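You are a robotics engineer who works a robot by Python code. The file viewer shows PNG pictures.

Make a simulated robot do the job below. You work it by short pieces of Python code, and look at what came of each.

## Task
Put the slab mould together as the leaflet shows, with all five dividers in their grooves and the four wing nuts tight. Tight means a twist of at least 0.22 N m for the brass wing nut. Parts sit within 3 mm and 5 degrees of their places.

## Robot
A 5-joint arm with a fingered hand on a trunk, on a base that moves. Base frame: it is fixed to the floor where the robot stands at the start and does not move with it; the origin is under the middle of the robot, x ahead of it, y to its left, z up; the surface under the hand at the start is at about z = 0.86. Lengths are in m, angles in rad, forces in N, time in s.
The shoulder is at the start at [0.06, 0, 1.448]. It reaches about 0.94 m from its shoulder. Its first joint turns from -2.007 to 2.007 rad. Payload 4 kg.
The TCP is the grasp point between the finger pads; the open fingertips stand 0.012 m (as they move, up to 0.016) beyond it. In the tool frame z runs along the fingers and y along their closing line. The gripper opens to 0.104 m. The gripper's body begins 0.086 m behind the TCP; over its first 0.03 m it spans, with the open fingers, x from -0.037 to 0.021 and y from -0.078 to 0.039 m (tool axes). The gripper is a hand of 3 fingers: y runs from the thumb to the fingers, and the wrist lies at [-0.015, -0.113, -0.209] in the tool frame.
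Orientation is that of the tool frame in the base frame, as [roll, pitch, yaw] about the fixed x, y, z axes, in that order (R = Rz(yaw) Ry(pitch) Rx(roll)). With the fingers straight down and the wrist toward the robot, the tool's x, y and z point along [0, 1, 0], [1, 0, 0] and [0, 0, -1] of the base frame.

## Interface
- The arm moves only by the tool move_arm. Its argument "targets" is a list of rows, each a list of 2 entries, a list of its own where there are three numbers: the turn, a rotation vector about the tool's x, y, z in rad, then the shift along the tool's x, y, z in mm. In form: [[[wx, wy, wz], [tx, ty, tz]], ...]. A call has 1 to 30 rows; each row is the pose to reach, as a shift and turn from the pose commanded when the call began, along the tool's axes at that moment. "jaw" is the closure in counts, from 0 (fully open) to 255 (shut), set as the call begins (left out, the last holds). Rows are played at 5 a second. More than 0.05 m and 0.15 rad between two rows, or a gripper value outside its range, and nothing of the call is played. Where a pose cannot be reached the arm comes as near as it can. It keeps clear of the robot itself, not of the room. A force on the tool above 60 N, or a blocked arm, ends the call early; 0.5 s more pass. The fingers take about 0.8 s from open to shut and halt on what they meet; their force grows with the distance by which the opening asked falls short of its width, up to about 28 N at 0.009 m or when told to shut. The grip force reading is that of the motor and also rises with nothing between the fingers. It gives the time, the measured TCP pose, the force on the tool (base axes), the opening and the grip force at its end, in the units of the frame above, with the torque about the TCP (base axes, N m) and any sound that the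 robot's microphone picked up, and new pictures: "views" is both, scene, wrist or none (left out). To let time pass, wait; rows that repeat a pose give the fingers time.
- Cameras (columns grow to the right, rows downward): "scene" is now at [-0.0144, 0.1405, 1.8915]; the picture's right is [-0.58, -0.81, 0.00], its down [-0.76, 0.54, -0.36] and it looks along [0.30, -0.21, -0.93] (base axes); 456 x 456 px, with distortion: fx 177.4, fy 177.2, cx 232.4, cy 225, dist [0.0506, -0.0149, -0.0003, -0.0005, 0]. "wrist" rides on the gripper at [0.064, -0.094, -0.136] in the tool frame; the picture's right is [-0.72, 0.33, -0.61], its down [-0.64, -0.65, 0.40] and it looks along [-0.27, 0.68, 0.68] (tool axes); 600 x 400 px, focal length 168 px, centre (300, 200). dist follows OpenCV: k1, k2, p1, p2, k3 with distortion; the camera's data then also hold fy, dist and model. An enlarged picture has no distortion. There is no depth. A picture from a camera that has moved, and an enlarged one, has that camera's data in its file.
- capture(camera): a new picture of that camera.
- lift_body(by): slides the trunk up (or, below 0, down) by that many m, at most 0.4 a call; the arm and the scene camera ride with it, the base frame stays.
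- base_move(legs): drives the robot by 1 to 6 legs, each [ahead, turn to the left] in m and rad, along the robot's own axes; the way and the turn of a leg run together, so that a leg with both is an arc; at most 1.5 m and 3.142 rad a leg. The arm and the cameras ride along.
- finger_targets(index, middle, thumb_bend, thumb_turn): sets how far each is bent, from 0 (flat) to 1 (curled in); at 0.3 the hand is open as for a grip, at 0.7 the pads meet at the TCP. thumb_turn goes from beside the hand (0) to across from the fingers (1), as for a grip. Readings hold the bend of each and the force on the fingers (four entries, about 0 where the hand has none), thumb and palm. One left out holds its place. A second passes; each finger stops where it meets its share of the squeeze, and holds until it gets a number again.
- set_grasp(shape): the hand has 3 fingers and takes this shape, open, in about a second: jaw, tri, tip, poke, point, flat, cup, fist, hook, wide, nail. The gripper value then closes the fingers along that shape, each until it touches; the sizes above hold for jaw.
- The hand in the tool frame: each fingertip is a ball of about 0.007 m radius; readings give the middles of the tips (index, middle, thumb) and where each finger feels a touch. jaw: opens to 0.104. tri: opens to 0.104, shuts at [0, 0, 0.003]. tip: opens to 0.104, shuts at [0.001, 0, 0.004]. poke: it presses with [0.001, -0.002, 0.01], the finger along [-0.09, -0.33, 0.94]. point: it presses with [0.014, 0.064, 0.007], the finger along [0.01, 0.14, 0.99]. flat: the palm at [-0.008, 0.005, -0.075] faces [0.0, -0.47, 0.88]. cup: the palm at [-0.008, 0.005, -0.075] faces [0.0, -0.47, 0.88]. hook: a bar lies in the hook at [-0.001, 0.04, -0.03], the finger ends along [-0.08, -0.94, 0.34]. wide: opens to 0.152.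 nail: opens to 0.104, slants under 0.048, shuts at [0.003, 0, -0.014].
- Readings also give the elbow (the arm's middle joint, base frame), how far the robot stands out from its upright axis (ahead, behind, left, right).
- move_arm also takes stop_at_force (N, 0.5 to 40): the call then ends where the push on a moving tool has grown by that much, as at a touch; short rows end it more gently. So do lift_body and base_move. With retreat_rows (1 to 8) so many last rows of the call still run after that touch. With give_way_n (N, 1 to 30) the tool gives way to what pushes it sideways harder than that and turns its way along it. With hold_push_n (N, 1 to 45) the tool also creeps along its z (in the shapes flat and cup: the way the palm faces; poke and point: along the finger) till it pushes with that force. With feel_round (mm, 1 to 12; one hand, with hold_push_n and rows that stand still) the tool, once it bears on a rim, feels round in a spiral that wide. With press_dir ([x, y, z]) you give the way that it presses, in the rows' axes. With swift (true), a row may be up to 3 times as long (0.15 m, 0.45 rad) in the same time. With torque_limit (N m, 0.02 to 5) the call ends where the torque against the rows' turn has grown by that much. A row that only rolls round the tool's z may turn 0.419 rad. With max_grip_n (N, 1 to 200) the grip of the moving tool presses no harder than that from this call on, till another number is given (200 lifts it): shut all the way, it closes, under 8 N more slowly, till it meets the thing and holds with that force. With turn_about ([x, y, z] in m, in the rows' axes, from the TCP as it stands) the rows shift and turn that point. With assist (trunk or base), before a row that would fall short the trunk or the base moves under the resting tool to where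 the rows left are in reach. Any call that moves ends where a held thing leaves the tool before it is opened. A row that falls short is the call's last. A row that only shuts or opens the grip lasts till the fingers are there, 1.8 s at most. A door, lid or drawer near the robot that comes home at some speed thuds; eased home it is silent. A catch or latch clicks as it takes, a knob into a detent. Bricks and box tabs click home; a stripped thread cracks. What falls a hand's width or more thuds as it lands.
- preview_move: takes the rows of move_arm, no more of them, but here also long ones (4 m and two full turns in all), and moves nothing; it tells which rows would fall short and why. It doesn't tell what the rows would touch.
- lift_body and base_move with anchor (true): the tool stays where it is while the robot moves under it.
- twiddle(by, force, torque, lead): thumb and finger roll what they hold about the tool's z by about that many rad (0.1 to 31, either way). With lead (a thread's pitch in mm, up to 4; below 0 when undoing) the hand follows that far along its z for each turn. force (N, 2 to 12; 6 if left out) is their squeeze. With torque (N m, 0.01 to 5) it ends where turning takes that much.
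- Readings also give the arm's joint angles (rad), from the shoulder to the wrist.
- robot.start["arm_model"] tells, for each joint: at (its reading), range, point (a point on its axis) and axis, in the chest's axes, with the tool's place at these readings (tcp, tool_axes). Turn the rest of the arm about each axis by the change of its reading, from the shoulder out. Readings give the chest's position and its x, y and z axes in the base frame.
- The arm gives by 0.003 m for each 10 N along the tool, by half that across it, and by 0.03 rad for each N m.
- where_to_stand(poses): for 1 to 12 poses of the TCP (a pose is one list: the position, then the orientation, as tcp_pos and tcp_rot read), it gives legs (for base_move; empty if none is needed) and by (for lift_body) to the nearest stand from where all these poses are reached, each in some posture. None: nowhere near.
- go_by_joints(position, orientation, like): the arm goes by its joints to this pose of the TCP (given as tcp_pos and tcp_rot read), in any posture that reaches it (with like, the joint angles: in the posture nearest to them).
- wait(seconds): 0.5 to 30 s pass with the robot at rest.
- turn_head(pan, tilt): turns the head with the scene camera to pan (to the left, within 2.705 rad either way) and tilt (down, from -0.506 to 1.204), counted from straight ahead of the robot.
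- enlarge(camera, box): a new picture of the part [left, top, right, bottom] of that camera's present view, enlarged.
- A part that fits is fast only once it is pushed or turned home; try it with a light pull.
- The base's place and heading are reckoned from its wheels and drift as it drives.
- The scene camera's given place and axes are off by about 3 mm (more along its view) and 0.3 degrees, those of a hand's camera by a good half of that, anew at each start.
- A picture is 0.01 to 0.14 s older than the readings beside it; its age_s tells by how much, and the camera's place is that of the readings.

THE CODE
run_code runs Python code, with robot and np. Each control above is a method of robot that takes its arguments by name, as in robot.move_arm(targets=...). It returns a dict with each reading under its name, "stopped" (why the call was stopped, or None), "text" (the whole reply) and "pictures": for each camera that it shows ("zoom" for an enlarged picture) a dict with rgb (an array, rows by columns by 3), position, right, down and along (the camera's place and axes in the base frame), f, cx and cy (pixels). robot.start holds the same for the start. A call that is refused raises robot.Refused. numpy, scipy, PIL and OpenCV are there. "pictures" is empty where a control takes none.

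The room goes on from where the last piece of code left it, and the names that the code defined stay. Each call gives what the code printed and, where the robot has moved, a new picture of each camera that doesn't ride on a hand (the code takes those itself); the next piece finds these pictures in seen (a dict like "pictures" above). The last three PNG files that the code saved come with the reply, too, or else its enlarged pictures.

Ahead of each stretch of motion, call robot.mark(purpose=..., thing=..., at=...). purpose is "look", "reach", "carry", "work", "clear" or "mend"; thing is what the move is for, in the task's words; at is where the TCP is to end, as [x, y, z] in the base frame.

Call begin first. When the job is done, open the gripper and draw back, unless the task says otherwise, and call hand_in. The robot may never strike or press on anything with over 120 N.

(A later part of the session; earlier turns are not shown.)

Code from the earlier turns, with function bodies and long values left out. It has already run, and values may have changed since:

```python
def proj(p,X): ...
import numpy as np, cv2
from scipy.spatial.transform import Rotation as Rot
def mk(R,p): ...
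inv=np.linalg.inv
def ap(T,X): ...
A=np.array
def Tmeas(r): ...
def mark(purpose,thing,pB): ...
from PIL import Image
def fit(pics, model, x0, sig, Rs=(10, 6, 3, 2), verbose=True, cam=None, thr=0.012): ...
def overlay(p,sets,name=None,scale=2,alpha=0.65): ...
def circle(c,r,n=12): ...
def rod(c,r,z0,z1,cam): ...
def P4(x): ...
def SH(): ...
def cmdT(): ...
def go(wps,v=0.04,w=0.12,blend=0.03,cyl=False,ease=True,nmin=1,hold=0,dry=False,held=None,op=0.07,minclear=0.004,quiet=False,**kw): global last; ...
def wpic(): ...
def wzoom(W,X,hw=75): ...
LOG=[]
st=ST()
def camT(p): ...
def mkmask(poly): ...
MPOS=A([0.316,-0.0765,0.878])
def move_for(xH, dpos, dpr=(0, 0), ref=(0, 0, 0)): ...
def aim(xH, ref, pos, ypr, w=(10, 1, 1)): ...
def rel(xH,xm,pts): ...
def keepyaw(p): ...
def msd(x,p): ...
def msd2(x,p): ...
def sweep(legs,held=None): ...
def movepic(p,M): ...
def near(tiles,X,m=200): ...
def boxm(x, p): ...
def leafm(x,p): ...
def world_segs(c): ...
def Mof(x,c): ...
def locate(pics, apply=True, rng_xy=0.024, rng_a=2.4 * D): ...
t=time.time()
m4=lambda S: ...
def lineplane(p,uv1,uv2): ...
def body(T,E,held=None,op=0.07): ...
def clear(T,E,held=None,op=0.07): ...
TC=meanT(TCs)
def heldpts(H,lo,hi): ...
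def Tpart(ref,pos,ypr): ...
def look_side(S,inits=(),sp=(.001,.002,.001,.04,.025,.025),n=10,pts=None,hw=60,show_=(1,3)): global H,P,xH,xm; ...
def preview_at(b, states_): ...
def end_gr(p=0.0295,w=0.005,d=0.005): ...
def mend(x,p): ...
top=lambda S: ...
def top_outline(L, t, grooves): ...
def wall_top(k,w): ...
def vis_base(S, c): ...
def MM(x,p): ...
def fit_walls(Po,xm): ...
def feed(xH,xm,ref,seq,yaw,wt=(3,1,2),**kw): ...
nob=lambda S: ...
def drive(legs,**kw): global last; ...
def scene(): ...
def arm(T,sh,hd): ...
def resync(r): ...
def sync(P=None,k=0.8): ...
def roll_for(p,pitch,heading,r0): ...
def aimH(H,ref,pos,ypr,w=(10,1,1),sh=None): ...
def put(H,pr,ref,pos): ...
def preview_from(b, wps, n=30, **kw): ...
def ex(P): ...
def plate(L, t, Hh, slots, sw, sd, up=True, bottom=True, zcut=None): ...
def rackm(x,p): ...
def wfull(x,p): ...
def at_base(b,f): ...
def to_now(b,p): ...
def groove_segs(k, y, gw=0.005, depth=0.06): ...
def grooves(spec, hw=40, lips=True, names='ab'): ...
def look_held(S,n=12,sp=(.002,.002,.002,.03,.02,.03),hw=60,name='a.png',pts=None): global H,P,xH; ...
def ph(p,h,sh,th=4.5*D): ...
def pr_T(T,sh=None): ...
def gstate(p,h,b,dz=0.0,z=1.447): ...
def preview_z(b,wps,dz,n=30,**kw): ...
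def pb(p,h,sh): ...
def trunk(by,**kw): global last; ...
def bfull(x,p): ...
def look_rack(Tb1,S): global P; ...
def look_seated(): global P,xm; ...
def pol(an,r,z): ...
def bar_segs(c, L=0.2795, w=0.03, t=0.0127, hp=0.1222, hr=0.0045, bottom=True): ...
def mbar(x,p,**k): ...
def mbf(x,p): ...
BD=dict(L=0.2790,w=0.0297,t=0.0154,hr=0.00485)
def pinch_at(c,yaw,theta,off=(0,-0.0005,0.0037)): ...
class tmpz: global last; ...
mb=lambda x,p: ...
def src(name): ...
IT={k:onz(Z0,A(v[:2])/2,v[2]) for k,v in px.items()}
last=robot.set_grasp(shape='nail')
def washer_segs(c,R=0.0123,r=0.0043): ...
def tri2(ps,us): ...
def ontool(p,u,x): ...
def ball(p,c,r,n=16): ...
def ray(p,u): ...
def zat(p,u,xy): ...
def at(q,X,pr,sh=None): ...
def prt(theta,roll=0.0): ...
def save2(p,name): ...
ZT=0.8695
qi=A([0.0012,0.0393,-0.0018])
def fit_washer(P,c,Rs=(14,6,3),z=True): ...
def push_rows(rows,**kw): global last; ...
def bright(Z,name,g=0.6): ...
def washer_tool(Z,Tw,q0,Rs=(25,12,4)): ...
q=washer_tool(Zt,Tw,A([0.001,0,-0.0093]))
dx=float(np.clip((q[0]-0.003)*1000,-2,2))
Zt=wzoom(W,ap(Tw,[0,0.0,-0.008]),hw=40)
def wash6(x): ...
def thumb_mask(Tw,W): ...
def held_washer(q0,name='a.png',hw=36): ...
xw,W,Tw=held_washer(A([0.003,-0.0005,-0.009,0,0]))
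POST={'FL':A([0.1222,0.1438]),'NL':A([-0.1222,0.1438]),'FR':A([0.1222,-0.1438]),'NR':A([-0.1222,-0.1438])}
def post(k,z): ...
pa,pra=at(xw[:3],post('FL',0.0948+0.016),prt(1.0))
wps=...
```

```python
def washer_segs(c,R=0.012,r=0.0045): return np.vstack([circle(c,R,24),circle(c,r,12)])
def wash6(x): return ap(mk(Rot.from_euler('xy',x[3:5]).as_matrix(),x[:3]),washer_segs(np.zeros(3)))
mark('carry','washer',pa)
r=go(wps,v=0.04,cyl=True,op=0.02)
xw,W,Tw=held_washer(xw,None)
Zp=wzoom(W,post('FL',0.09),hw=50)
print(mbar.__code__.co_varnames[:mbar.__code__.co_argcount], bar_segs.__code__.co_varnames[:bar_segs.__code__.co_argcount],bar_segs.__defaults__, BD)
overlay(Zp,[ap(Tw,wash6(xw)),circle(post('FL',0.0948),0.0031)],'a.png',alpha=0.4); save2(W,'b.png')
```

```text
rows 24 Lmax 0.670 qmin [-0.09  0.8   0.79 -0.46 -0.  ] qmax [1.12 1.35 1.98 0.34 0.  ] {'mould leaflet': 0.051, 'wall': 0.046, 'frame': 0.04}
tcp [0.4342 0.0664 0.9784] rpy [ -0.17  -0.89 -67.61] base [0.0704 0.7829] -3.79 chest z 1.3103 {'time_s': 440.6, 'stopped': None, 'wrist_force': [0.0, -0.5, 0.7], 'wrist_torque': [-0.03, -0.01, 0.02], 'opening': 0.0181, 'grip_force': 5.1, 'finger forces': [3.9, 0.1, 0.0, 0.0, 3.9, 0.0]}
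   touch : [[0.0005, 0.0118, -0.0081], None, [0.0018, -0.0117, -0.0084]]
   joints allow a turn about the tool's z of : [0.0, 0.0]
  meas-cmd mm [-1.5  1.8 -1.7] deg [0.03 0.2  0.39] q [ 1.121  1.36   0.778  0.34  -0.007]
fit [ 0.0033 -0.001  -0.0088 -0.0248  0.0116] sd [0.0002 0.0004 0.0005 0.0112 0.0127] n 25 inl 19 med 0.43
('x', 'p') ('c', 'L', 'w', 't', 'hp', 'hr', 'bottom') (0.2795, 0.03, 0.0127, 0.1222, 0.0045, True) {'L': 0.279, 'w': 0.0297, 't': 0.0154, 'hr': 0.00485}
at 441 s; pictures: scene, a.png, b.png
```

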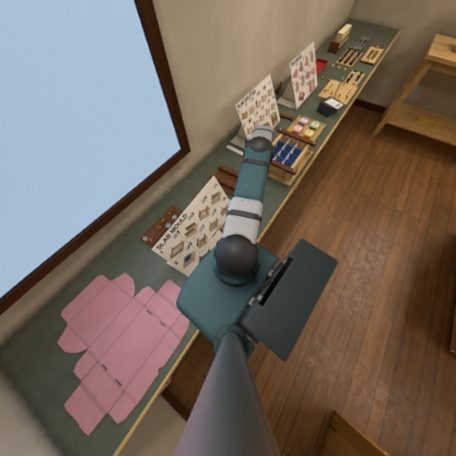

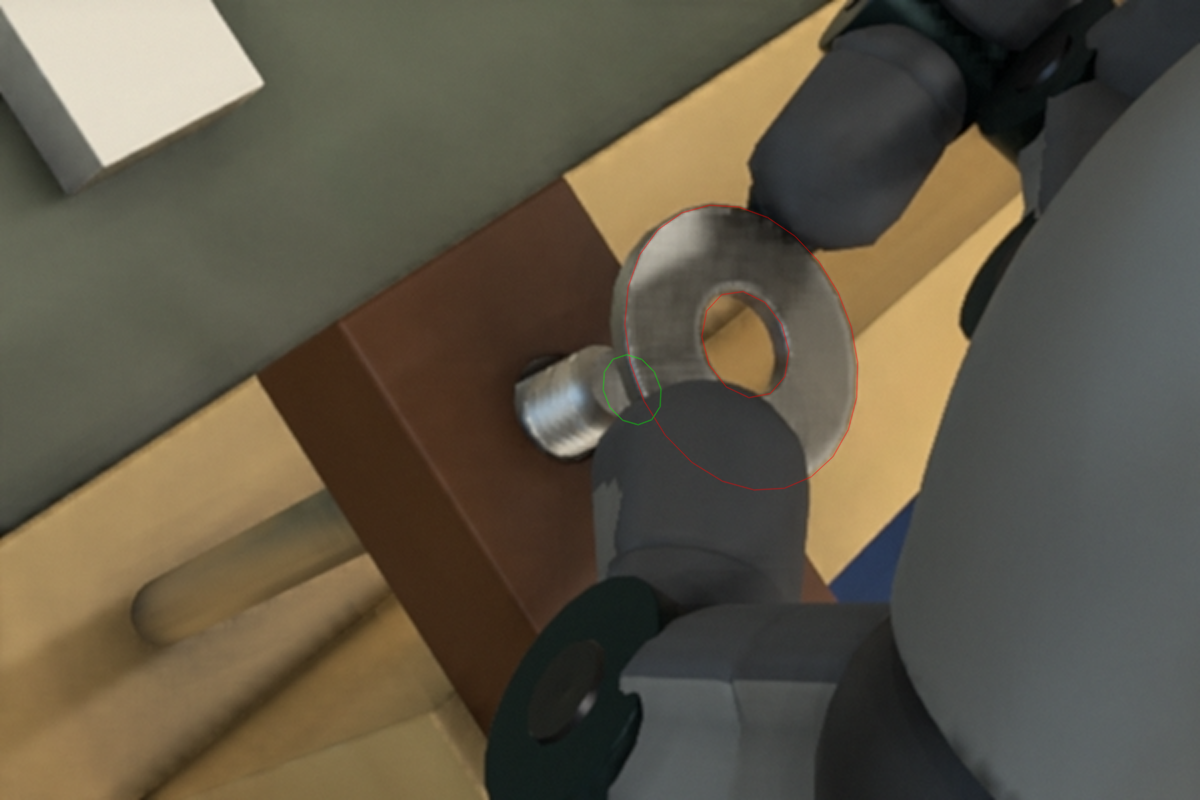

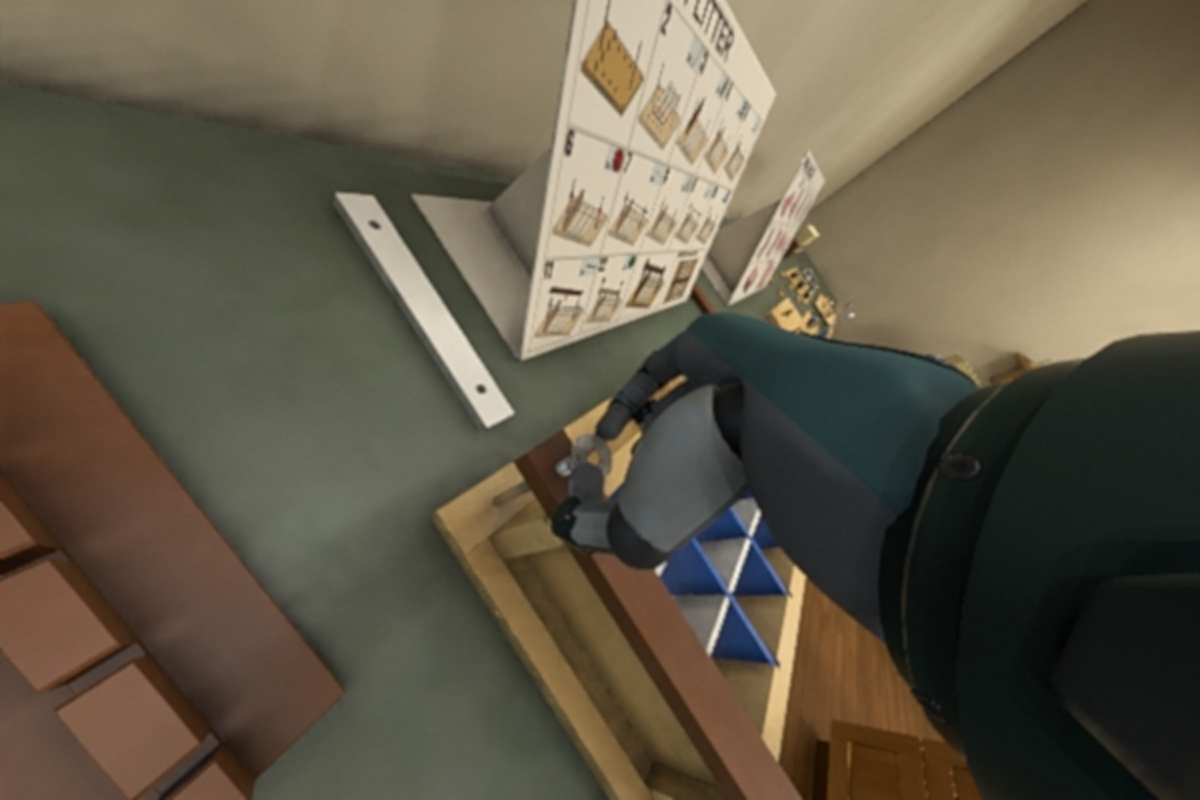

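```python
open('/workdir/runs/start0/lib21.py','w').write('''
PH=0.0102
def end_segs(k,x,p,post_=True,disc=True):
    # x: post top x,y,z, yaw, bar offset dx,dy, post height over the bar
    s=np.sign(POST[k][0]); T=P4([x[0],x[1],x[2],x[3]]); c=ap(inv(T),p['position']); zb=-x[6]; xe=s*0.0173+x[4]; xi=-s*0.13; y0,y1=-0.01485+x[5],0.01485+x[5]; t=0.0154
    S=[[[xi,y0,zb],[xe,y0,zb]],[[xi,y1,zb],[xe,y1,zb]],[[xe,y0,zb],[xe,y1,zb]]]
    yn=y1 if c[1]>0 else y0
    S+=[[[xi,yn,zb-t],[xe,yn,zb-t]],[[xe,yn,zb],[xe,yn,zb-t]]]
    if s*c[0]>0.03: S+=[[[xe,y0,zb-t],[xe,y1,zb-t]]]
    S=A(S,float)
    if post_: S=np.vstack([S,rod(np.zeros(3),0.004,zb,-0.002,c)])
    if disc: S=np.vstack([S,circle(np.zeros(3),0.0031,8)])
    return ap(T,S)
def fit_end(k,P,x0=None,Rs=(16,8,3,2),sz=0.0015,**kw):
    x0=A([*post(k,0.0948),0,0,0,PH]) if x0 is None else x0
    return fit(P,lambda x,p:end_segs(k,x,p,**kw),x0,[.005,.005,sz,.02,.0004,.0004,.0005],Rs)
def poly_mask(W,X,m=None,grow=1):
    m=np.zeros((400,600),np.uint8) if m is None else m.copy(); n=np.zeros_like(m); cv2.fillPoly(n,[cv2.convexHull(np.round(proj(W,X)).astype(np.int32))],1)
    return m|cv2.dilate(n,np.ones((2*grow+1,2*grow+1),np.uint8))
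''')
exec(open('/workdir/runs/start0/lib21.py').read())
BODY=mkmask(A([(548,520),(556,500),(612,492),(635,430),(640,395),(630,370),(698,310),(800,326),(985,378),(1200,325),(1200,800),(980,800),(875,635),(755,512),(740,488),(650,570),(615,562),(570,552)])/2)
def nail_mask(W,Tw,xw):
    m=thumb_mask(Tw,W)|BODY; P_=ap(Tw,wash6(xw)[:24,0]); m=poly_mask(W,np.vstack([P_,P_-[0,0,0.002]]),m,grow=0)
    return poly_mask(W,ap(Tw,A([[0,0.02,-0.014],[0.012,0.02,-0.014],[-0.008,0.02,-0.014],[0.012,0.05,-0.05],[-0.01,0.05,-0.05]])),m)
Zq=wzoom(W,post('FL',0.08)+[-0.06,0,0],hw=75); Zp['mask']=Zq['mask']=nail_mask(W,Tw,xw)
xe=fit_end('FL',[Zp,Zq])
overlay(Zp,[end_segs('FL',xe,Zp),ap(Tw,wash6(xw))],'a.png',alpha=0.4)
print('post - washer mm',((xe[:3]-ap(Tw,xw[:3]))*1000).round(1))
```

```text
fit [ 0.4394  0.0672  0.973  -0.0015  0.0004 -0.0001  0.0102] sd [0.0002 0.0005 0.0006 0.0006 0.0002 0.0004 0.0005] n 111 inl 109 med 0.08
post - washer mm [  2.2   1.2 -13.7]
at 441 s; pictures: a.png
```

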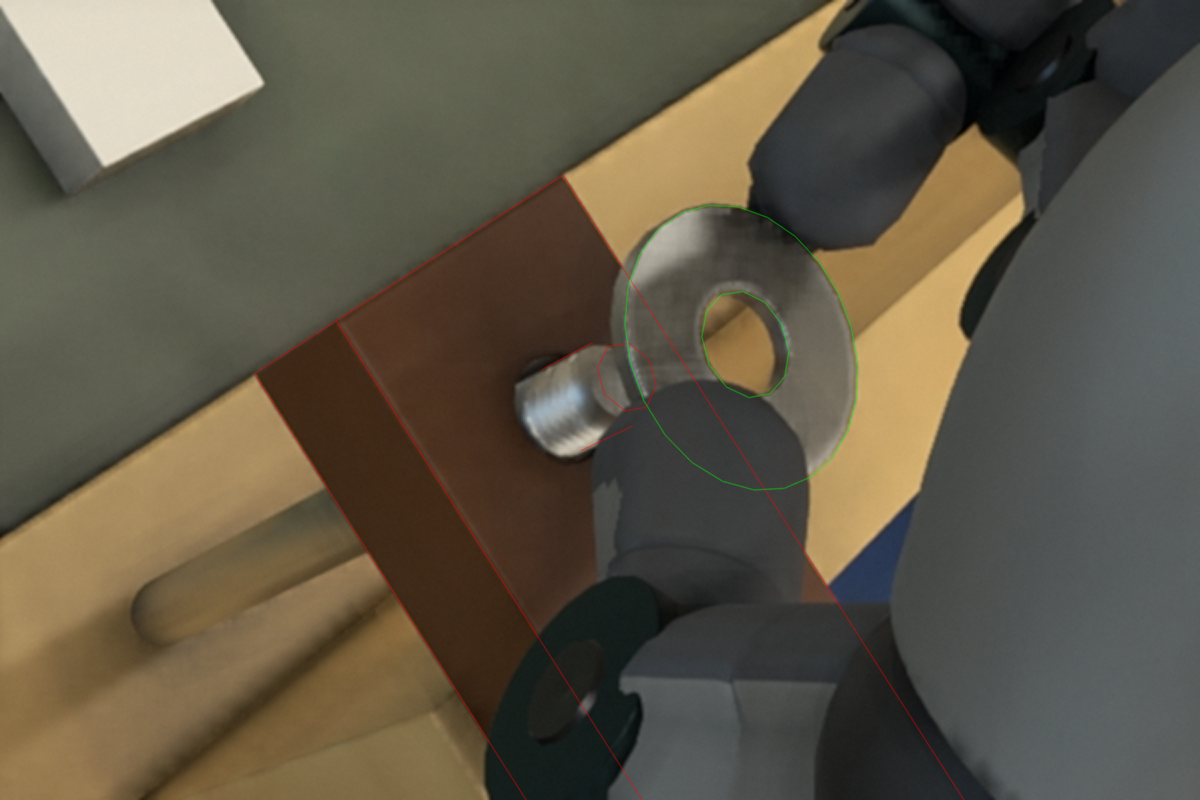

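```python
def look_post(k,xe,xw,name='a.png',**kw):
    xw,W,Tw=held_washer(xw,None); s=np.sign(POST[k][0])
    Zp=wzoom(W,xe[:3]-[0,0,0.004],hw=45); Zq=wzoom(W,xe[:3]+[-s*0.06,0,-0.015],hw=75); Zp['mask']=Zq['mask']=nail_mask(W,Tw,xw)
    xe=fit_end(k,[Zp,Zq],xe,**kw); d=xe[:3]-ap(Tw,xw[:3])
    overlay(Zp,[end_segs(k,xe,Zp),ap(Tw,wash6(xw))],name,alpha=0.35); print('post - washer mm',(d*1000).round(1)); return xe,xw,d
r=go([(st.p+[0.0022,0.0012,-0.006],None),(st.p+[0.0022,0.0012,-0.0105],None)],v=0.004,op=0.02,blend=0.002)
xe,xw,d=look_post('FL',xe,xw)
```

```text
rows 5 Lmax 0.671 qmin [ 1.12  1.36  0.77  0.33 -0.  ] qmax [ 1.12  1.38  0.78  0.34 -0.  ] {}
tcp [0.4371 0.0664 0.969 ] rpy [ -0.06  -1.01 -67.61] base [0.0705 0.7828] -3.79 chest z 1.3103 {'time_s': 442.0, 'stopped': None, 'wrist_force': [0.1, -0.4, 0.2], 'wrist_torque': [-0.01, 0.01, -0.02], 'opening': 0.0181, 'grip_force': 5.0, 'finger forces': [3.9, 0.0, 0.1, 0.0, 4.0, 0.0]}
   touch : [[0.0009, 0.0121, -0.008], None, [0.0018, -0.0123, -0.0077]]
   joints allow a turn about the tool's z of : [0.0, 0.0]
  meas-cmd mm [-0.8  0.6 -0.6] deg [-0.03  0.05  0.21] q [ 1.117  1.386  0.757  0.335 -0.003]
fit [ 0.0034 -0.001  -0.0087 -0.0129  0.0175] sd [0.0002 0.0005 0.0006 0.0102 0.0125] n 25 inl 17 med 0.55
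fit [ 0.4393  0.0671  0.9734 -0.0027  0.0004 -0.0001  0.0101] sd [0.0004 0.0004 0.0005 0.0007 0.0004 0.0004 0.0005] n 101 inl 101 med 0.10
post - washer mm [-0.3  0.1 -3.4]
at 442 s; pictures: scene, a.png
```

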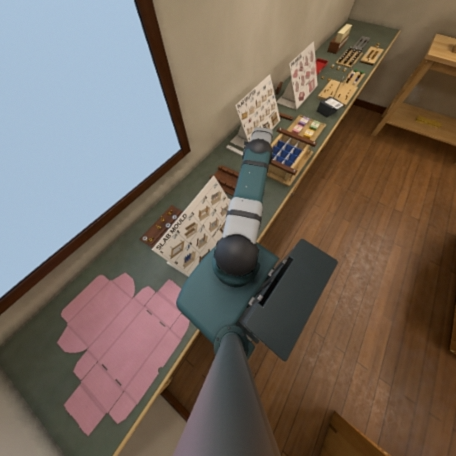

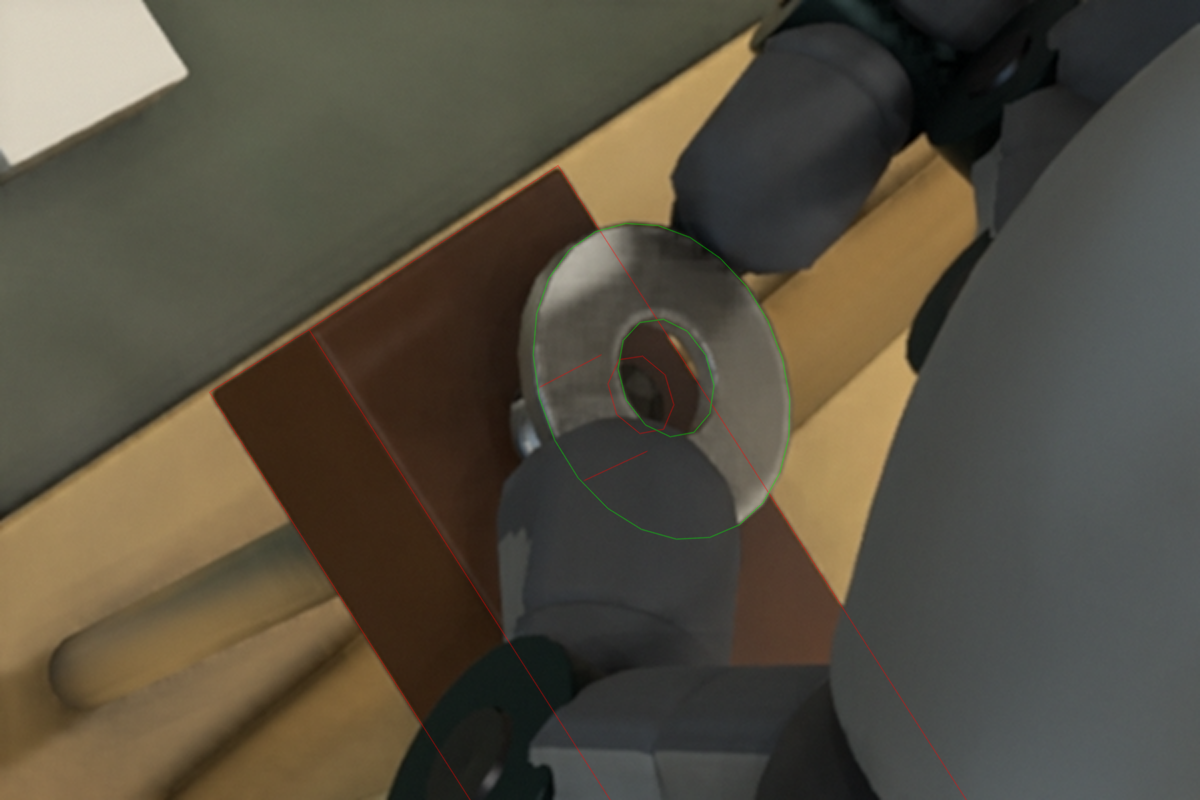

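```python
z0=st.p[2]
r=go([(st.p+[-0.0002,0.0002,-0.0145],None)],v=0.002,op=0.02,stop_at_force=2.2,ease=False)
print('went down',z0-st.p[2])
xe,xw,d=look_post('FL',xe,xw,post_=False,disc=False)
```

```text
rows 8 Lmax 0.674 qmin [ 1.12  1.38  0.74  0.33 -0.  ] qmax [1.12 1.42 0.76 0.33 0.  ] {}
tcp [0.4365 0.0641 0.9651] rpy [ -0.17  -1.01 -67.61] base [0.0705 0.7829] -3.79 chest z 1.3103 {'time_s': 443.3, 'stopped': "stopped in row 4: the force on the tool changed by as much as was asked; the commanded pose now lies on the row's line, as far along as the tool got", 'wrist_force': [-0.5, 0.6, -0.7], 'wrist_torque': [-0.02, 0.0, 0.0], 'opening': 0.018, 'grip_force': 5.3, 'finger forces': [4.2, 0.0, 0.1, 0.1, 4.2, 0.0]}
   touch : [[0.0007, 0.0109, -0.0079], None, [0.0017, -0.0131, -0.0077]]
   joints allow a turn about the tool's z of : [0.0, 0.0]
   stopped in row 4 : the force on the tool changed by as much as was asked; the commanded pose now lies on the row's line, as far along as the tool got
  meas-cmd mm [0. 0. 0.] deg [ 0.02 -0.06  0.03] q [ 1.117  1.395  0.749  0.335 -0.003]
went down 0.004469046406019417
fit [ 0.0036 -0.0014 -0.0087 -0.0221  0.0155] sd [0.0002 0.0004 0.0005 0.0119 0.0119] n 27 inl 19 med 0.46
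fit [ 0.4383  0.0673  0.974  -0.0001  0.0004 -0.0001  0.0101] sd [0.0004 0.0004 0.0005 0.0007 0.0004 0.0004 0.0005] n 99 inl 99 med 0.13
post - washer mm [-0.1  0.1 -0.7]
at 443 s; pictures: scene, a.png
```

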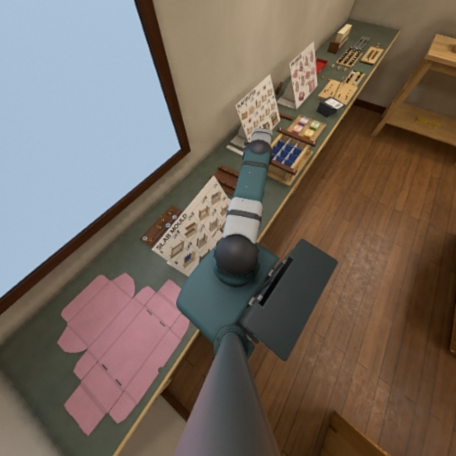

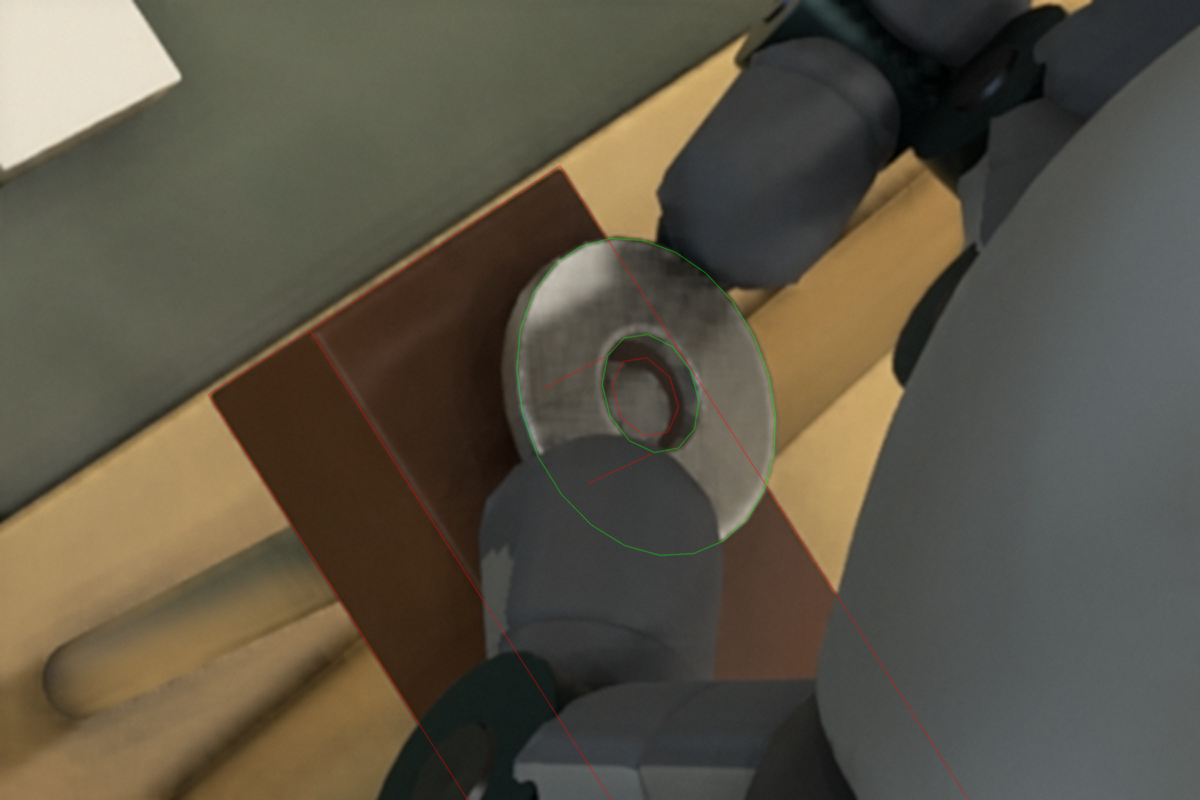

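```python
z0=st.p[2]; dv=cmdT()[:3,:3]@A([-0.0002,-0.0006,0])
r=go([(st.p+dv,None),(st.p+dv+[0,0,-0.0115],None)],v=0.002,op=0.02,stop_at_force=3,ease=False,blend=0.0003)
print('went down',z0-st.p[2])
xe,xw,d=look_post('FL',xe,xw,post_=False,disc=False)
```

```text
rows 7 Lmax 0.675 qmin [ 1.12  1.4   0.73  0.33 -0.01] qmax [ 1.12  1.42  0.75  0.33 -0.01] {}
tcp [0.4364 0.0665 0.9555] rpy [ -0.06  -1.01 -67.61] base [0.0705 0.7829] -3.79 chest z 1.3103 {'time_s': 445.4, 'stopped': "stopped in row 7: the force on the tool changed by as much as was asked; the commanded pose now lies on the row's line, as far along as the tool got", 'wrist_force': [0.2, -0.2, 0.9], 'wrist_torque': [0.02, -0.01, 0.0], 'opening': 0.0183, 'grip_force': 5.2, 'finger forces': [4.2, 0.0, 0.1, 0.0, 5.4, 0.1]}
   touch : [[0.0013, 0.0128, -0.0084], None, [0.0028, -0.0129, -0.0086]]
   joints allow a turn about the tool's z of : [0.0, 0.0]
   stopped in row 7 : the force on the tool changed by as much as was asked; the commanded pose now lies on the row's line, as far along as the tool got
  meas-cmd mm [0. 0. 0.] deg [ 0.04 -0.11  0.05] q [ 1.117  1.414  0.735  0.33  -0.003]
went down 0.009599999999999942
fit [ 0.0036 -0.0011 -0.0088 -0.0109  0.0027] sd [0.0002 0.0004 0.0005 0.0117 0.0117] n 21 inl 19 med 0.30
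fit [ 0.4379  0.0675  0.9738 -0.0073  0.0004 -0.0001  0.0101] sd [0.0004 0.0004 0.0005 0.0007 0.0004 0.0004 0.0005] n 91 inl 91 med 0.13
post - washer mm [-0.2 -0.4  7.7]
at 445 s; pictures: scene, a.png
```

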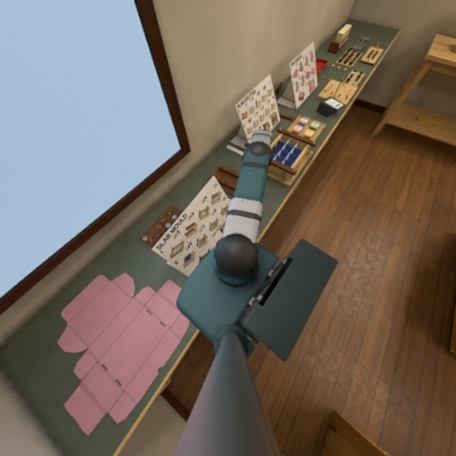

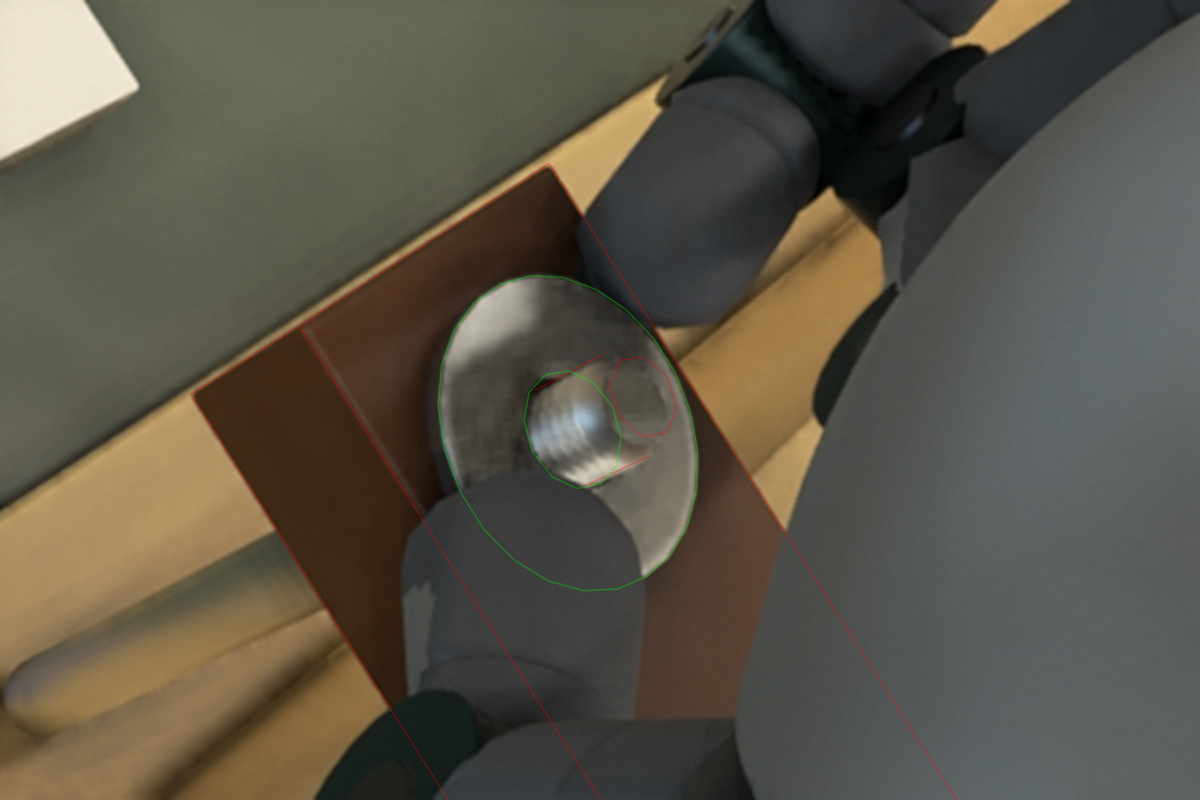

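```python
PH=0.0094
mark('clear','washer',st.p+[0,0,0.04])
r=go([(st.p+[0,0,0.0005],None)],jaw=185,quiet=True)
mark('reach','washer',IT['Wd'])
IT['Wd']=A([0.6564,0.8666,0.8713]); sh=SH()
p1,pr=at(qi,IT['Wd']+[0,0.0005,0.03],prt(-10))
p0=st.p.copy()
r=go([(p0+[0,0,0.02],None)],v=0.02,op=0.03,quiet=True,ease=False)
W=wpic(); Zp=wzoom(W,post('FL',0.09),hw=45); save2(Zp,'b.png')
wps=[(p0+[0,0.02,0.05],None),(pol(-55,0.68,1.02),prt(-3)),(pol(-35,0.575,1.02),prt(-8)),(pol(-12,0.525,0.99),pr),(p1+[0,-0.01,0.04],pr),(p1,pr)]
r=go(wps,v=0.045,cyl=True,op=0.063,jaw=100)
print(last['fingertips'])
W=wpic(); Tw=camT(W)@inv(TC); Zt=wzoom(W,IT['Wd']+[0,-0.02,0],hw=60)
c=fit_washer([Zt],IT['Wd'],(25,12,4)); print(c)
overlay(Zt,[washer_segs(c),A([[[0.6787,0.8625,ZT],[0.6821,0.7862,ZT]]])],'a.png',alpha=0.3)
```

```text
rows 22 Lmax 0.658 qmin [-0.2   0.79  0.9  -0.24 -0.  ] qmax [1.11 1.29 1.99 0.3  0.  ] {'mould leaflet': 0.057, 'wall': 0.059, 'frame': 0.053}
tcp [0.6189 0.8621 0.9084] rpy [0.17 9.95 7.65] base [0.0706 0.783 ] -3.79 chest z 1.3103 {'time_s': 451.9, 'stopped': None, 'wrist_force': [0.0, -0.6, 1.0], 'wrist_torque': [0.0, 0.02, -0.02], 'opening': 0.0631, 'grip_force': 0.1, 'finger forces': [0.0, 0.0, 0.1, 0.1, 0.1, 0.1]}
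   joints allow a turn about the tool's z of : [0.0, 0.0]
  meas-cmd mm [1.  1.6 2. ] deg [ 0.18 -0.03 -0.26] q [-0.202  0.972  1.936 -0.237  0.003]
[[0.0002, 0.0382, -0.0025], [-0.009, -0.0041, -0.0475], [-0.0004, -0.0401, -0.0036]]
fit [0.6561 0.8661] sd [0.0001 0.0001] n 36 inl 34 med 0.49
[0.6561 0.8661 0.8713]
at 452 s; pictures: scene, b.png, a.png
```

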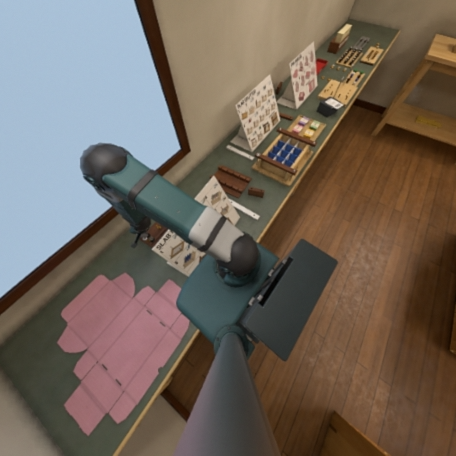

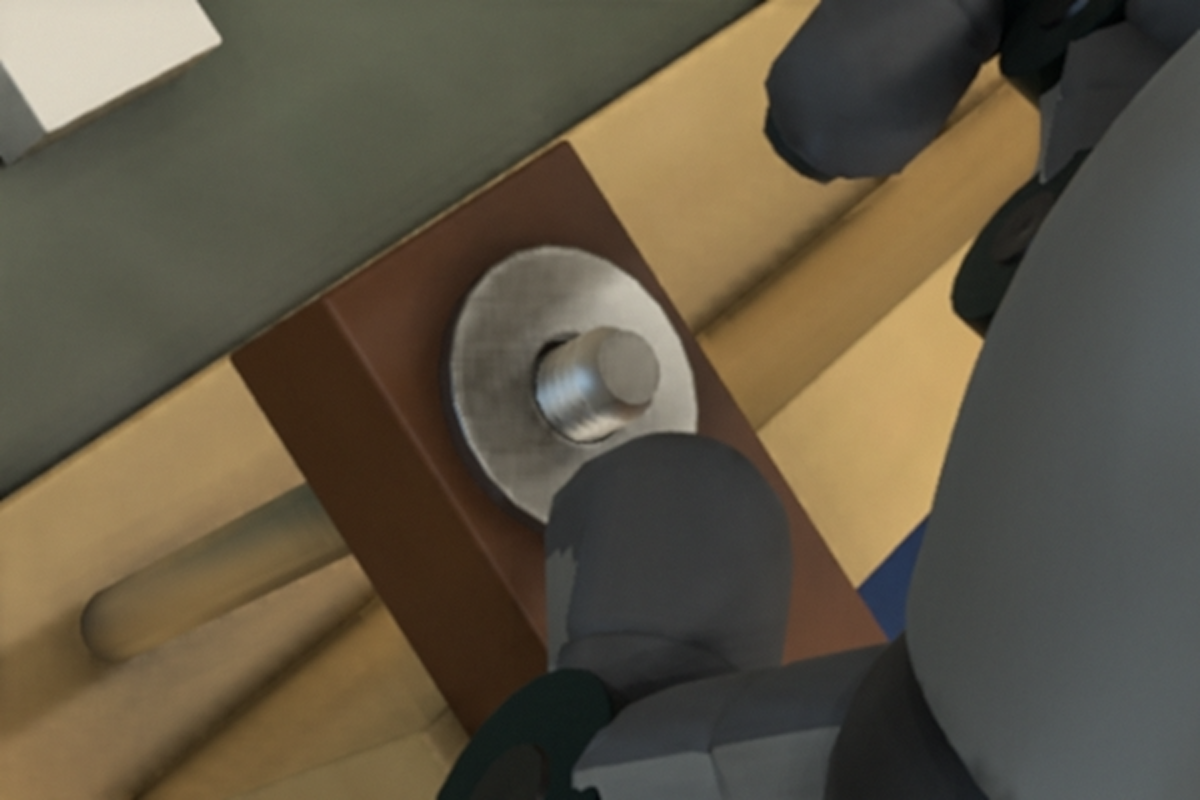

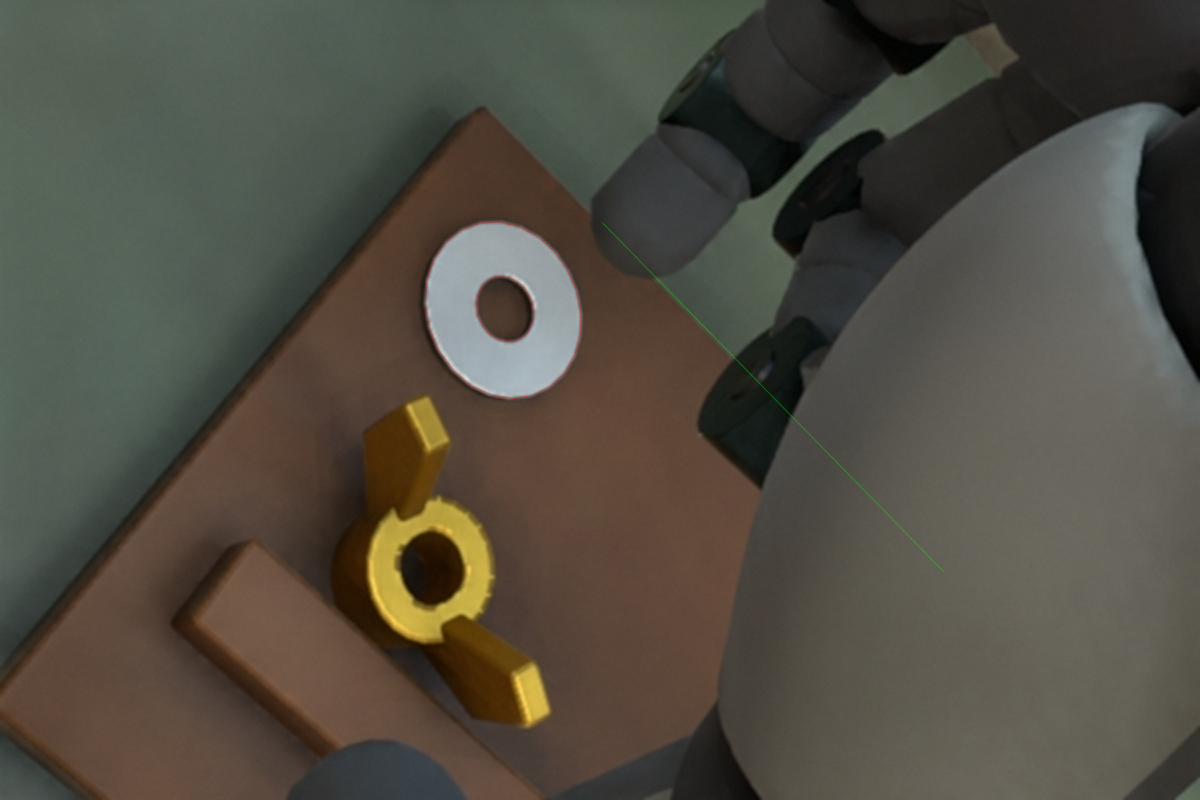

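```python
sync([W]); qi=A([0.002,0.0385,-0.002])
mark('work','washer',A([0.6635,0.814,0.871]))
p1,pr=at(qi,c+[0,0,0.012],prt(-10)); p2,_=at(qi,c+[0,0,0.001],prt(-10))
r=go([(p1,pr)],v=0.015,op=0.063,quiet=True)
r=go([(p2,pr)],v=0.002,op=0.063,stop_at_force=2.0,ease=False)
X0=ap(Tmeas(last),qi); print(X0)
pe,_=at(qi,A([0.664,0.8125,X0[2]-0.001])+(X0-c)*[1,1,0],st.pr)
r=go([(st.p+[0,-0.001,-0.001],None),(pe,None)],v=0.008,op=0.063,blend=0.001)
mark('reach','washer',A([0.6635,0.814,0.871]))
r=go([(st.p+[0,0,0.014],None)],v=0.012,op=0.063,quiet=True)
W=wpic(); Zt=wzoom(W,A([0.6635,0.814,0.871]),hw=50)
c=fit_washer([Zt],A([0.6635,0.814,0.8713]),(35,18,6,3)); print(c)
xt=fit([Zt],lambda x,p:A([[[0.6787+x[0],0.8625,ZT],[0.6821+x[0],0.7862,ZT]]]),[0],[.004],(25,10,4))
print('to edge',0.6787+xt[0]+0.0034*(0.8625-c[1])/0.0763-c[0])
overlay(Zt,[washer_segs(c),A([[[0.6787+xt[0],0.8625,ZT],[0.6821+xt[0],0.7862,ZT]]])],'a.png',alpha=0.3)
```

```text
sync mm [2.  1.1 2.6]
rows 6 Lmax 0.467 qmin [-0.2   1.03  1.89 -0.28 -0.  ] qmax [-0.2   1.06  1.91 -0.27 -0.  ] {'mould leaflet': 0.049, 'wall': 0.084}
tcp [0.6199 0.8587 0.8811] rpy [-0.06  9.77  7.55] base [0.0703 0.783 ] -3.79 chest z 1.3103 {'time_s': 454.6, 'stopped': "stopped in row 6: the force on the tool changed by as much as was asked; the commanded pose now lies on the row's line, as far along as the tool got", 'wrist_force': [0.1, -0.5, 1.7], 'wrist_torque': [-0.01, -0.09, -0.01], 'opening': 0.0635, 'grip_force': 0.1, 'finger forces': [2.4, 0.0, 0.0, 0.0, 0.0, 0.0]}
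   touch : [[-0.0001, 0.0404, 0.0043], None, None]
   joints allow a turn about the tool's z of : [0.0, 0.0]
   stopped in row 6 : the force on the tool changed by as much as was asked; the commanded pose now lies on the row's line, as far along as the tool got
  meas-cmd mm [0. 0. 0.] deg [-0.09 -0.01  0.  ] q [-0.197  1.051  1.894 -0.278  0.   ]
[0.6576 0.8657 0.8765]
rows 8 Lmax 0.468 qmin [-0.19  1.05  1.89 -0.28  0.  ] qmax [-0.1   1.05  1.9  -0.28  0.  ] {'mould leaflet': 0.051, 'wall': 0.076, 'frame': 0.094}
tcp [0.6269 0.8086 0.8799] rpy [-0.12  9.55  1.76] base [0.0704 0.7831] -3.79 chest z 1.3103 {'time_s': 456.5, 'stopped': None, 'wrist_force': [0.5, 0.9, 3.0], 'wrist_torque': [-0.02, -0.09, 0.04], 'opening': 0.0633, 'grip_force': 0.0, 'finger forces': [3.9, 0.0, 0.0, 0.0, 0.0, 0.0]}
   touch : [[0.0008, 0.0404, 0.0045], None, None]
   joints allow a turn about the tool's z of : [0.0, 0.0]
  meas-cmd mm [-0.4 -0.4 -0.2] deg [-0.14 -0.23  0.01] q [-0.096  1.052  1.888 -0.281 -0.002]
fit [0.6647 0.8117] sd [0.0001 0.0001] n 34 inl 28 med 0.21
[0.6647 0.8117 0.8713]
fit [-0.001] sd [0.0001] n 19 inl 19 med 0.10
to edge 0.015204800219485226
at 458 s; pictures: scene, a.png
```

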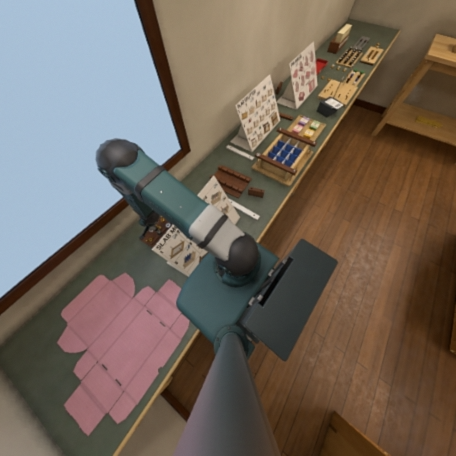

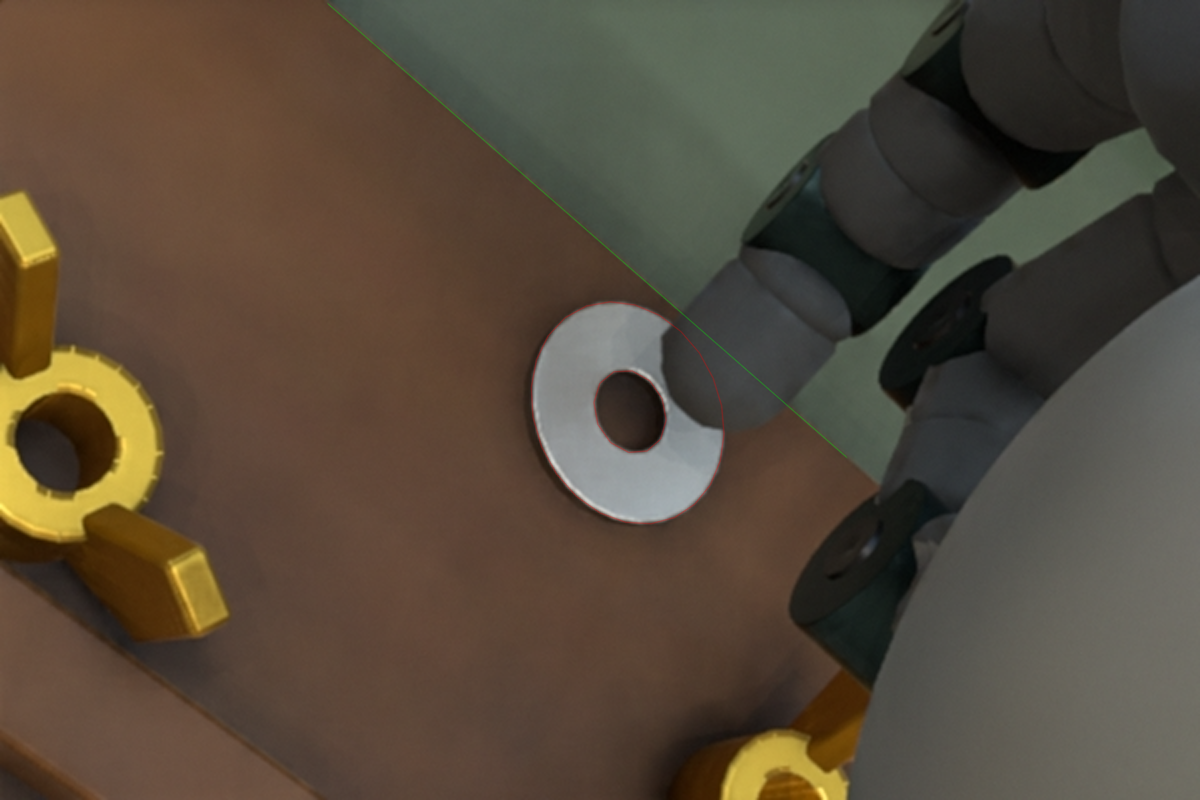

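```python
sync([W])
qn=A([0.003,0.0,-0.006])
p1,pr=at(qn,c+[0,0,0.016],prt(1.0)); p2,_=at(qn,A([c[0],c[1],ZT+0.0035]),prt(1.0))
r=go([(p1+[-0.003,0,0.002],pr),(p1,pr),(p2,pr)],v=0.012,w=0.06,op=0.03,jaw=201,blend=0.004)
print(last['fingertips'])
W=wpic(); Tw=camT(W)@inv(TC); Zt=wzoom(W,ap(Tw,[0,0.0,-0.008]),hw=40); Zt['mask']=thumb_mask(Tw,W)
x=fit([Zt],lambda x,p:ap(Tw,washer_segs(x)),ap(inv(Tw),c),[.003,.003,.0015],(25,12,4,2))
im=overlay(Zt,[ap(Tw,washer_segs(x)),ap(Tw,A([[[-0.001,y,z],[0.007,y,z]] for y,z in ((0.014,-0.0072),(-0.0152,-0.0078))]))],None,alpha=0.3); Image.fromarray((255*(im/255.)**0.6).astype(np.uint8)).save('a.png')
```

```text
sync mm [-0.5 -0.6 -1. ]
rows 7 Lmax 0.479 qmin [-0.1   1.02  1.84 -0.5   0.  ] qmax [-0.1   1.14  1.91 -0.29  0.  ] {'mould leaflet': 0.043, 'wall': 0.05, 'frame': 0.072}
tcp [0.6656 0.8097 0.8663] rpy [-0.11 -0.78  1.72] base [0.0705 0.7831] -3.79 chest z 1.3103 {'time_s': 459.6, 'stopped': None, 'wrist_force': [-0.7, 0.1, -0.5], 'wrist_torque': [0.02, 0.02, 0.03], 'opening': 0.0222, 'grip_force': 0.1, 'finger forces': [0.0, 0.0, 0.0, 0.0, 0.0, 0.0]}
   joints allow a turn about the tool's z of : [0.0, 0.0]
  meas-cmd mm [ 0.7  1.  -0.7] deg [-0.12  0.22  0.05] q [-0.094  1.14   1.838 -0.496 -0.003]
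[[0.0027, 0.0179, -0.0131], [-0.009, -0.0042, -0.0471], [0.0029, -0.0192, -0.0152]]
fit [ 0.0025 -0.0004 -0.0039] sd [0.0002 0.0005 0.0006] n 22 inl 22 med 0.13
at 460 s; pictures: scene, a.png
```

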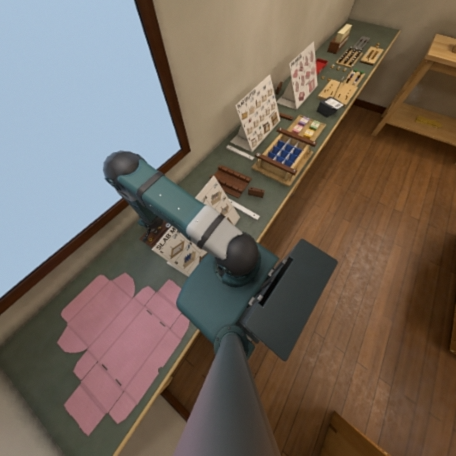

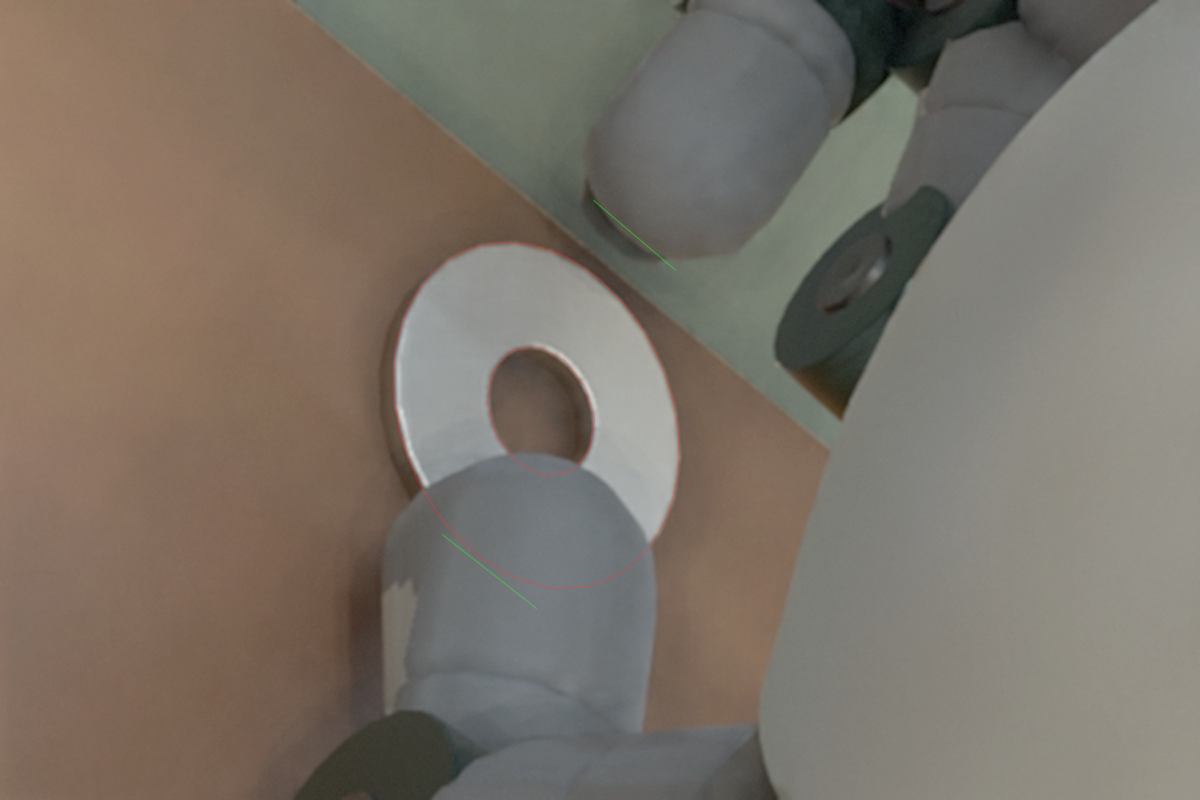

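```python
r=push_rows([[[0,0,0],[-0.3,-0.8,1.0]]]+[[[0,0,0],[-0.3,-0.8,2.0]]]*5,hold_push_n=3)
t=last['touch']; print(t)
ok=t[0] is not None and t[2] is not None and t[2][1]>-0.03
if ok:
    r=push_rows([[[0,0,0],[0,0,0]]]*5,hold_push_n=3,jaw=255,max_grip_n=5)
    mark('carry','washer',post('NL',0.09))
    r=go([(st.p+[0,0,0.03],None)],v=0.008,op=0.03)
    xw,W,Tw=held_washer(xw)
else:
    W=wpic(); Tw=camT(W)@inv(TC); Zt=wzoom(W,ap(Tw,[0,0.0,-0.008]),hw=40); bright(Zt,'a.png')
```

```text
tcp [0.6649 0.8075 0.8607] rpy [-0.17 -0.89  1.72] base [0.0704 0.7831] -3.78 chest z 1.3103 {'time_s': 461.1, 'stopped': None, 'wrist_force': [1.2, -0.6, 2.4], 'wrist_torque': [0.05, 0.02, -0.01], 'opening': 0.0224, 'grip_force': 0.1, 'finger forces': [0.0, 0.0, 0.0, 0.0, 0.0, 0.1]}
   mean force : [0.51, -0.51, 1.78]
   joints allow a turn about the tool's z of : [0.0, 0.0]
Traceback (most recent call last):
  File "code206", line 2, in <module>
    t=last['touch']; print(t)
      ~~~~^^^^^^^^^
KeyError: 'touch'
at 461 s; pictures: scene
```

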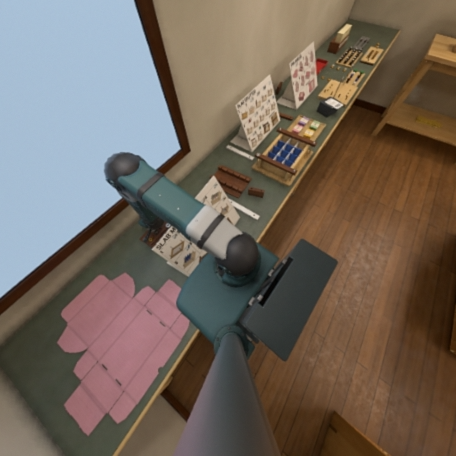

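```python
print(LOG[-1][:700])
W=wpic(); Tw=camT(W)@inv(TC); Zt=wzoom(W,ap(Tw,[0,0.0,-0.008]),hw=40); bright(Zt,'a.png')
Zt['mask']=thumb_mask(Tw,W)
x=fit([Zt],lambda x,p:ap(Tw,washer_segs(x)),A([0.0025,0,-0.008]),[.003,.003,.0015],(25,12,4,2))
Zb=wzoom(W,ap(Tw,[0,-0.035,-0.01]),hw=75); bright(Zb,'b.png')
```

```text
time_s: 461.1
tcp_pos: [0.9105, 0.2425, 0.8607]
tcp_rot: [3.126, 0.003, 0.839]
wrist_force: [1.2, -0.6, 2.4]
mean force: [0.51, -0.51, 1.78]
wrist_torque: [0.05, 0.02, -0.01]
opening: 0.0224
grip_force: 0.1
shape: nail
bend: [0.72, 0.93, 0.5, 1.0]
finger forces: [0.0, 0.0, 0.0, 0.0, 0.0, 0.1]
fingertips: [[0.0012, 0.0182, -0.0147], [-0.009, -0.0042, -0.0471], [0.0029, -0.0192, -0.0152]]
joint angles: [-0.093, 1.154, 0.0, 1.829, 0.0, -0.504, -0.005]
elbow: [0.7466, 0.3734, 1.4123]
joints allow a turn about the tool's z of: [0.0, 0.0]
trunk travel left (down, up): [-0.823, 0.167]
robot x, y, heading: [0.4649, 0.6375, -0.832]
stands out: [0.65, 0.286, 0.326, 0.326]
chest position: [0.4634, 0.63
fit [ 0.0026  0.0001 -0.0088] sd [0.0003 0.0005 0.0006] n 27 inl 23 med 0.49
at 461 s; pictures: a.png, b.png
```

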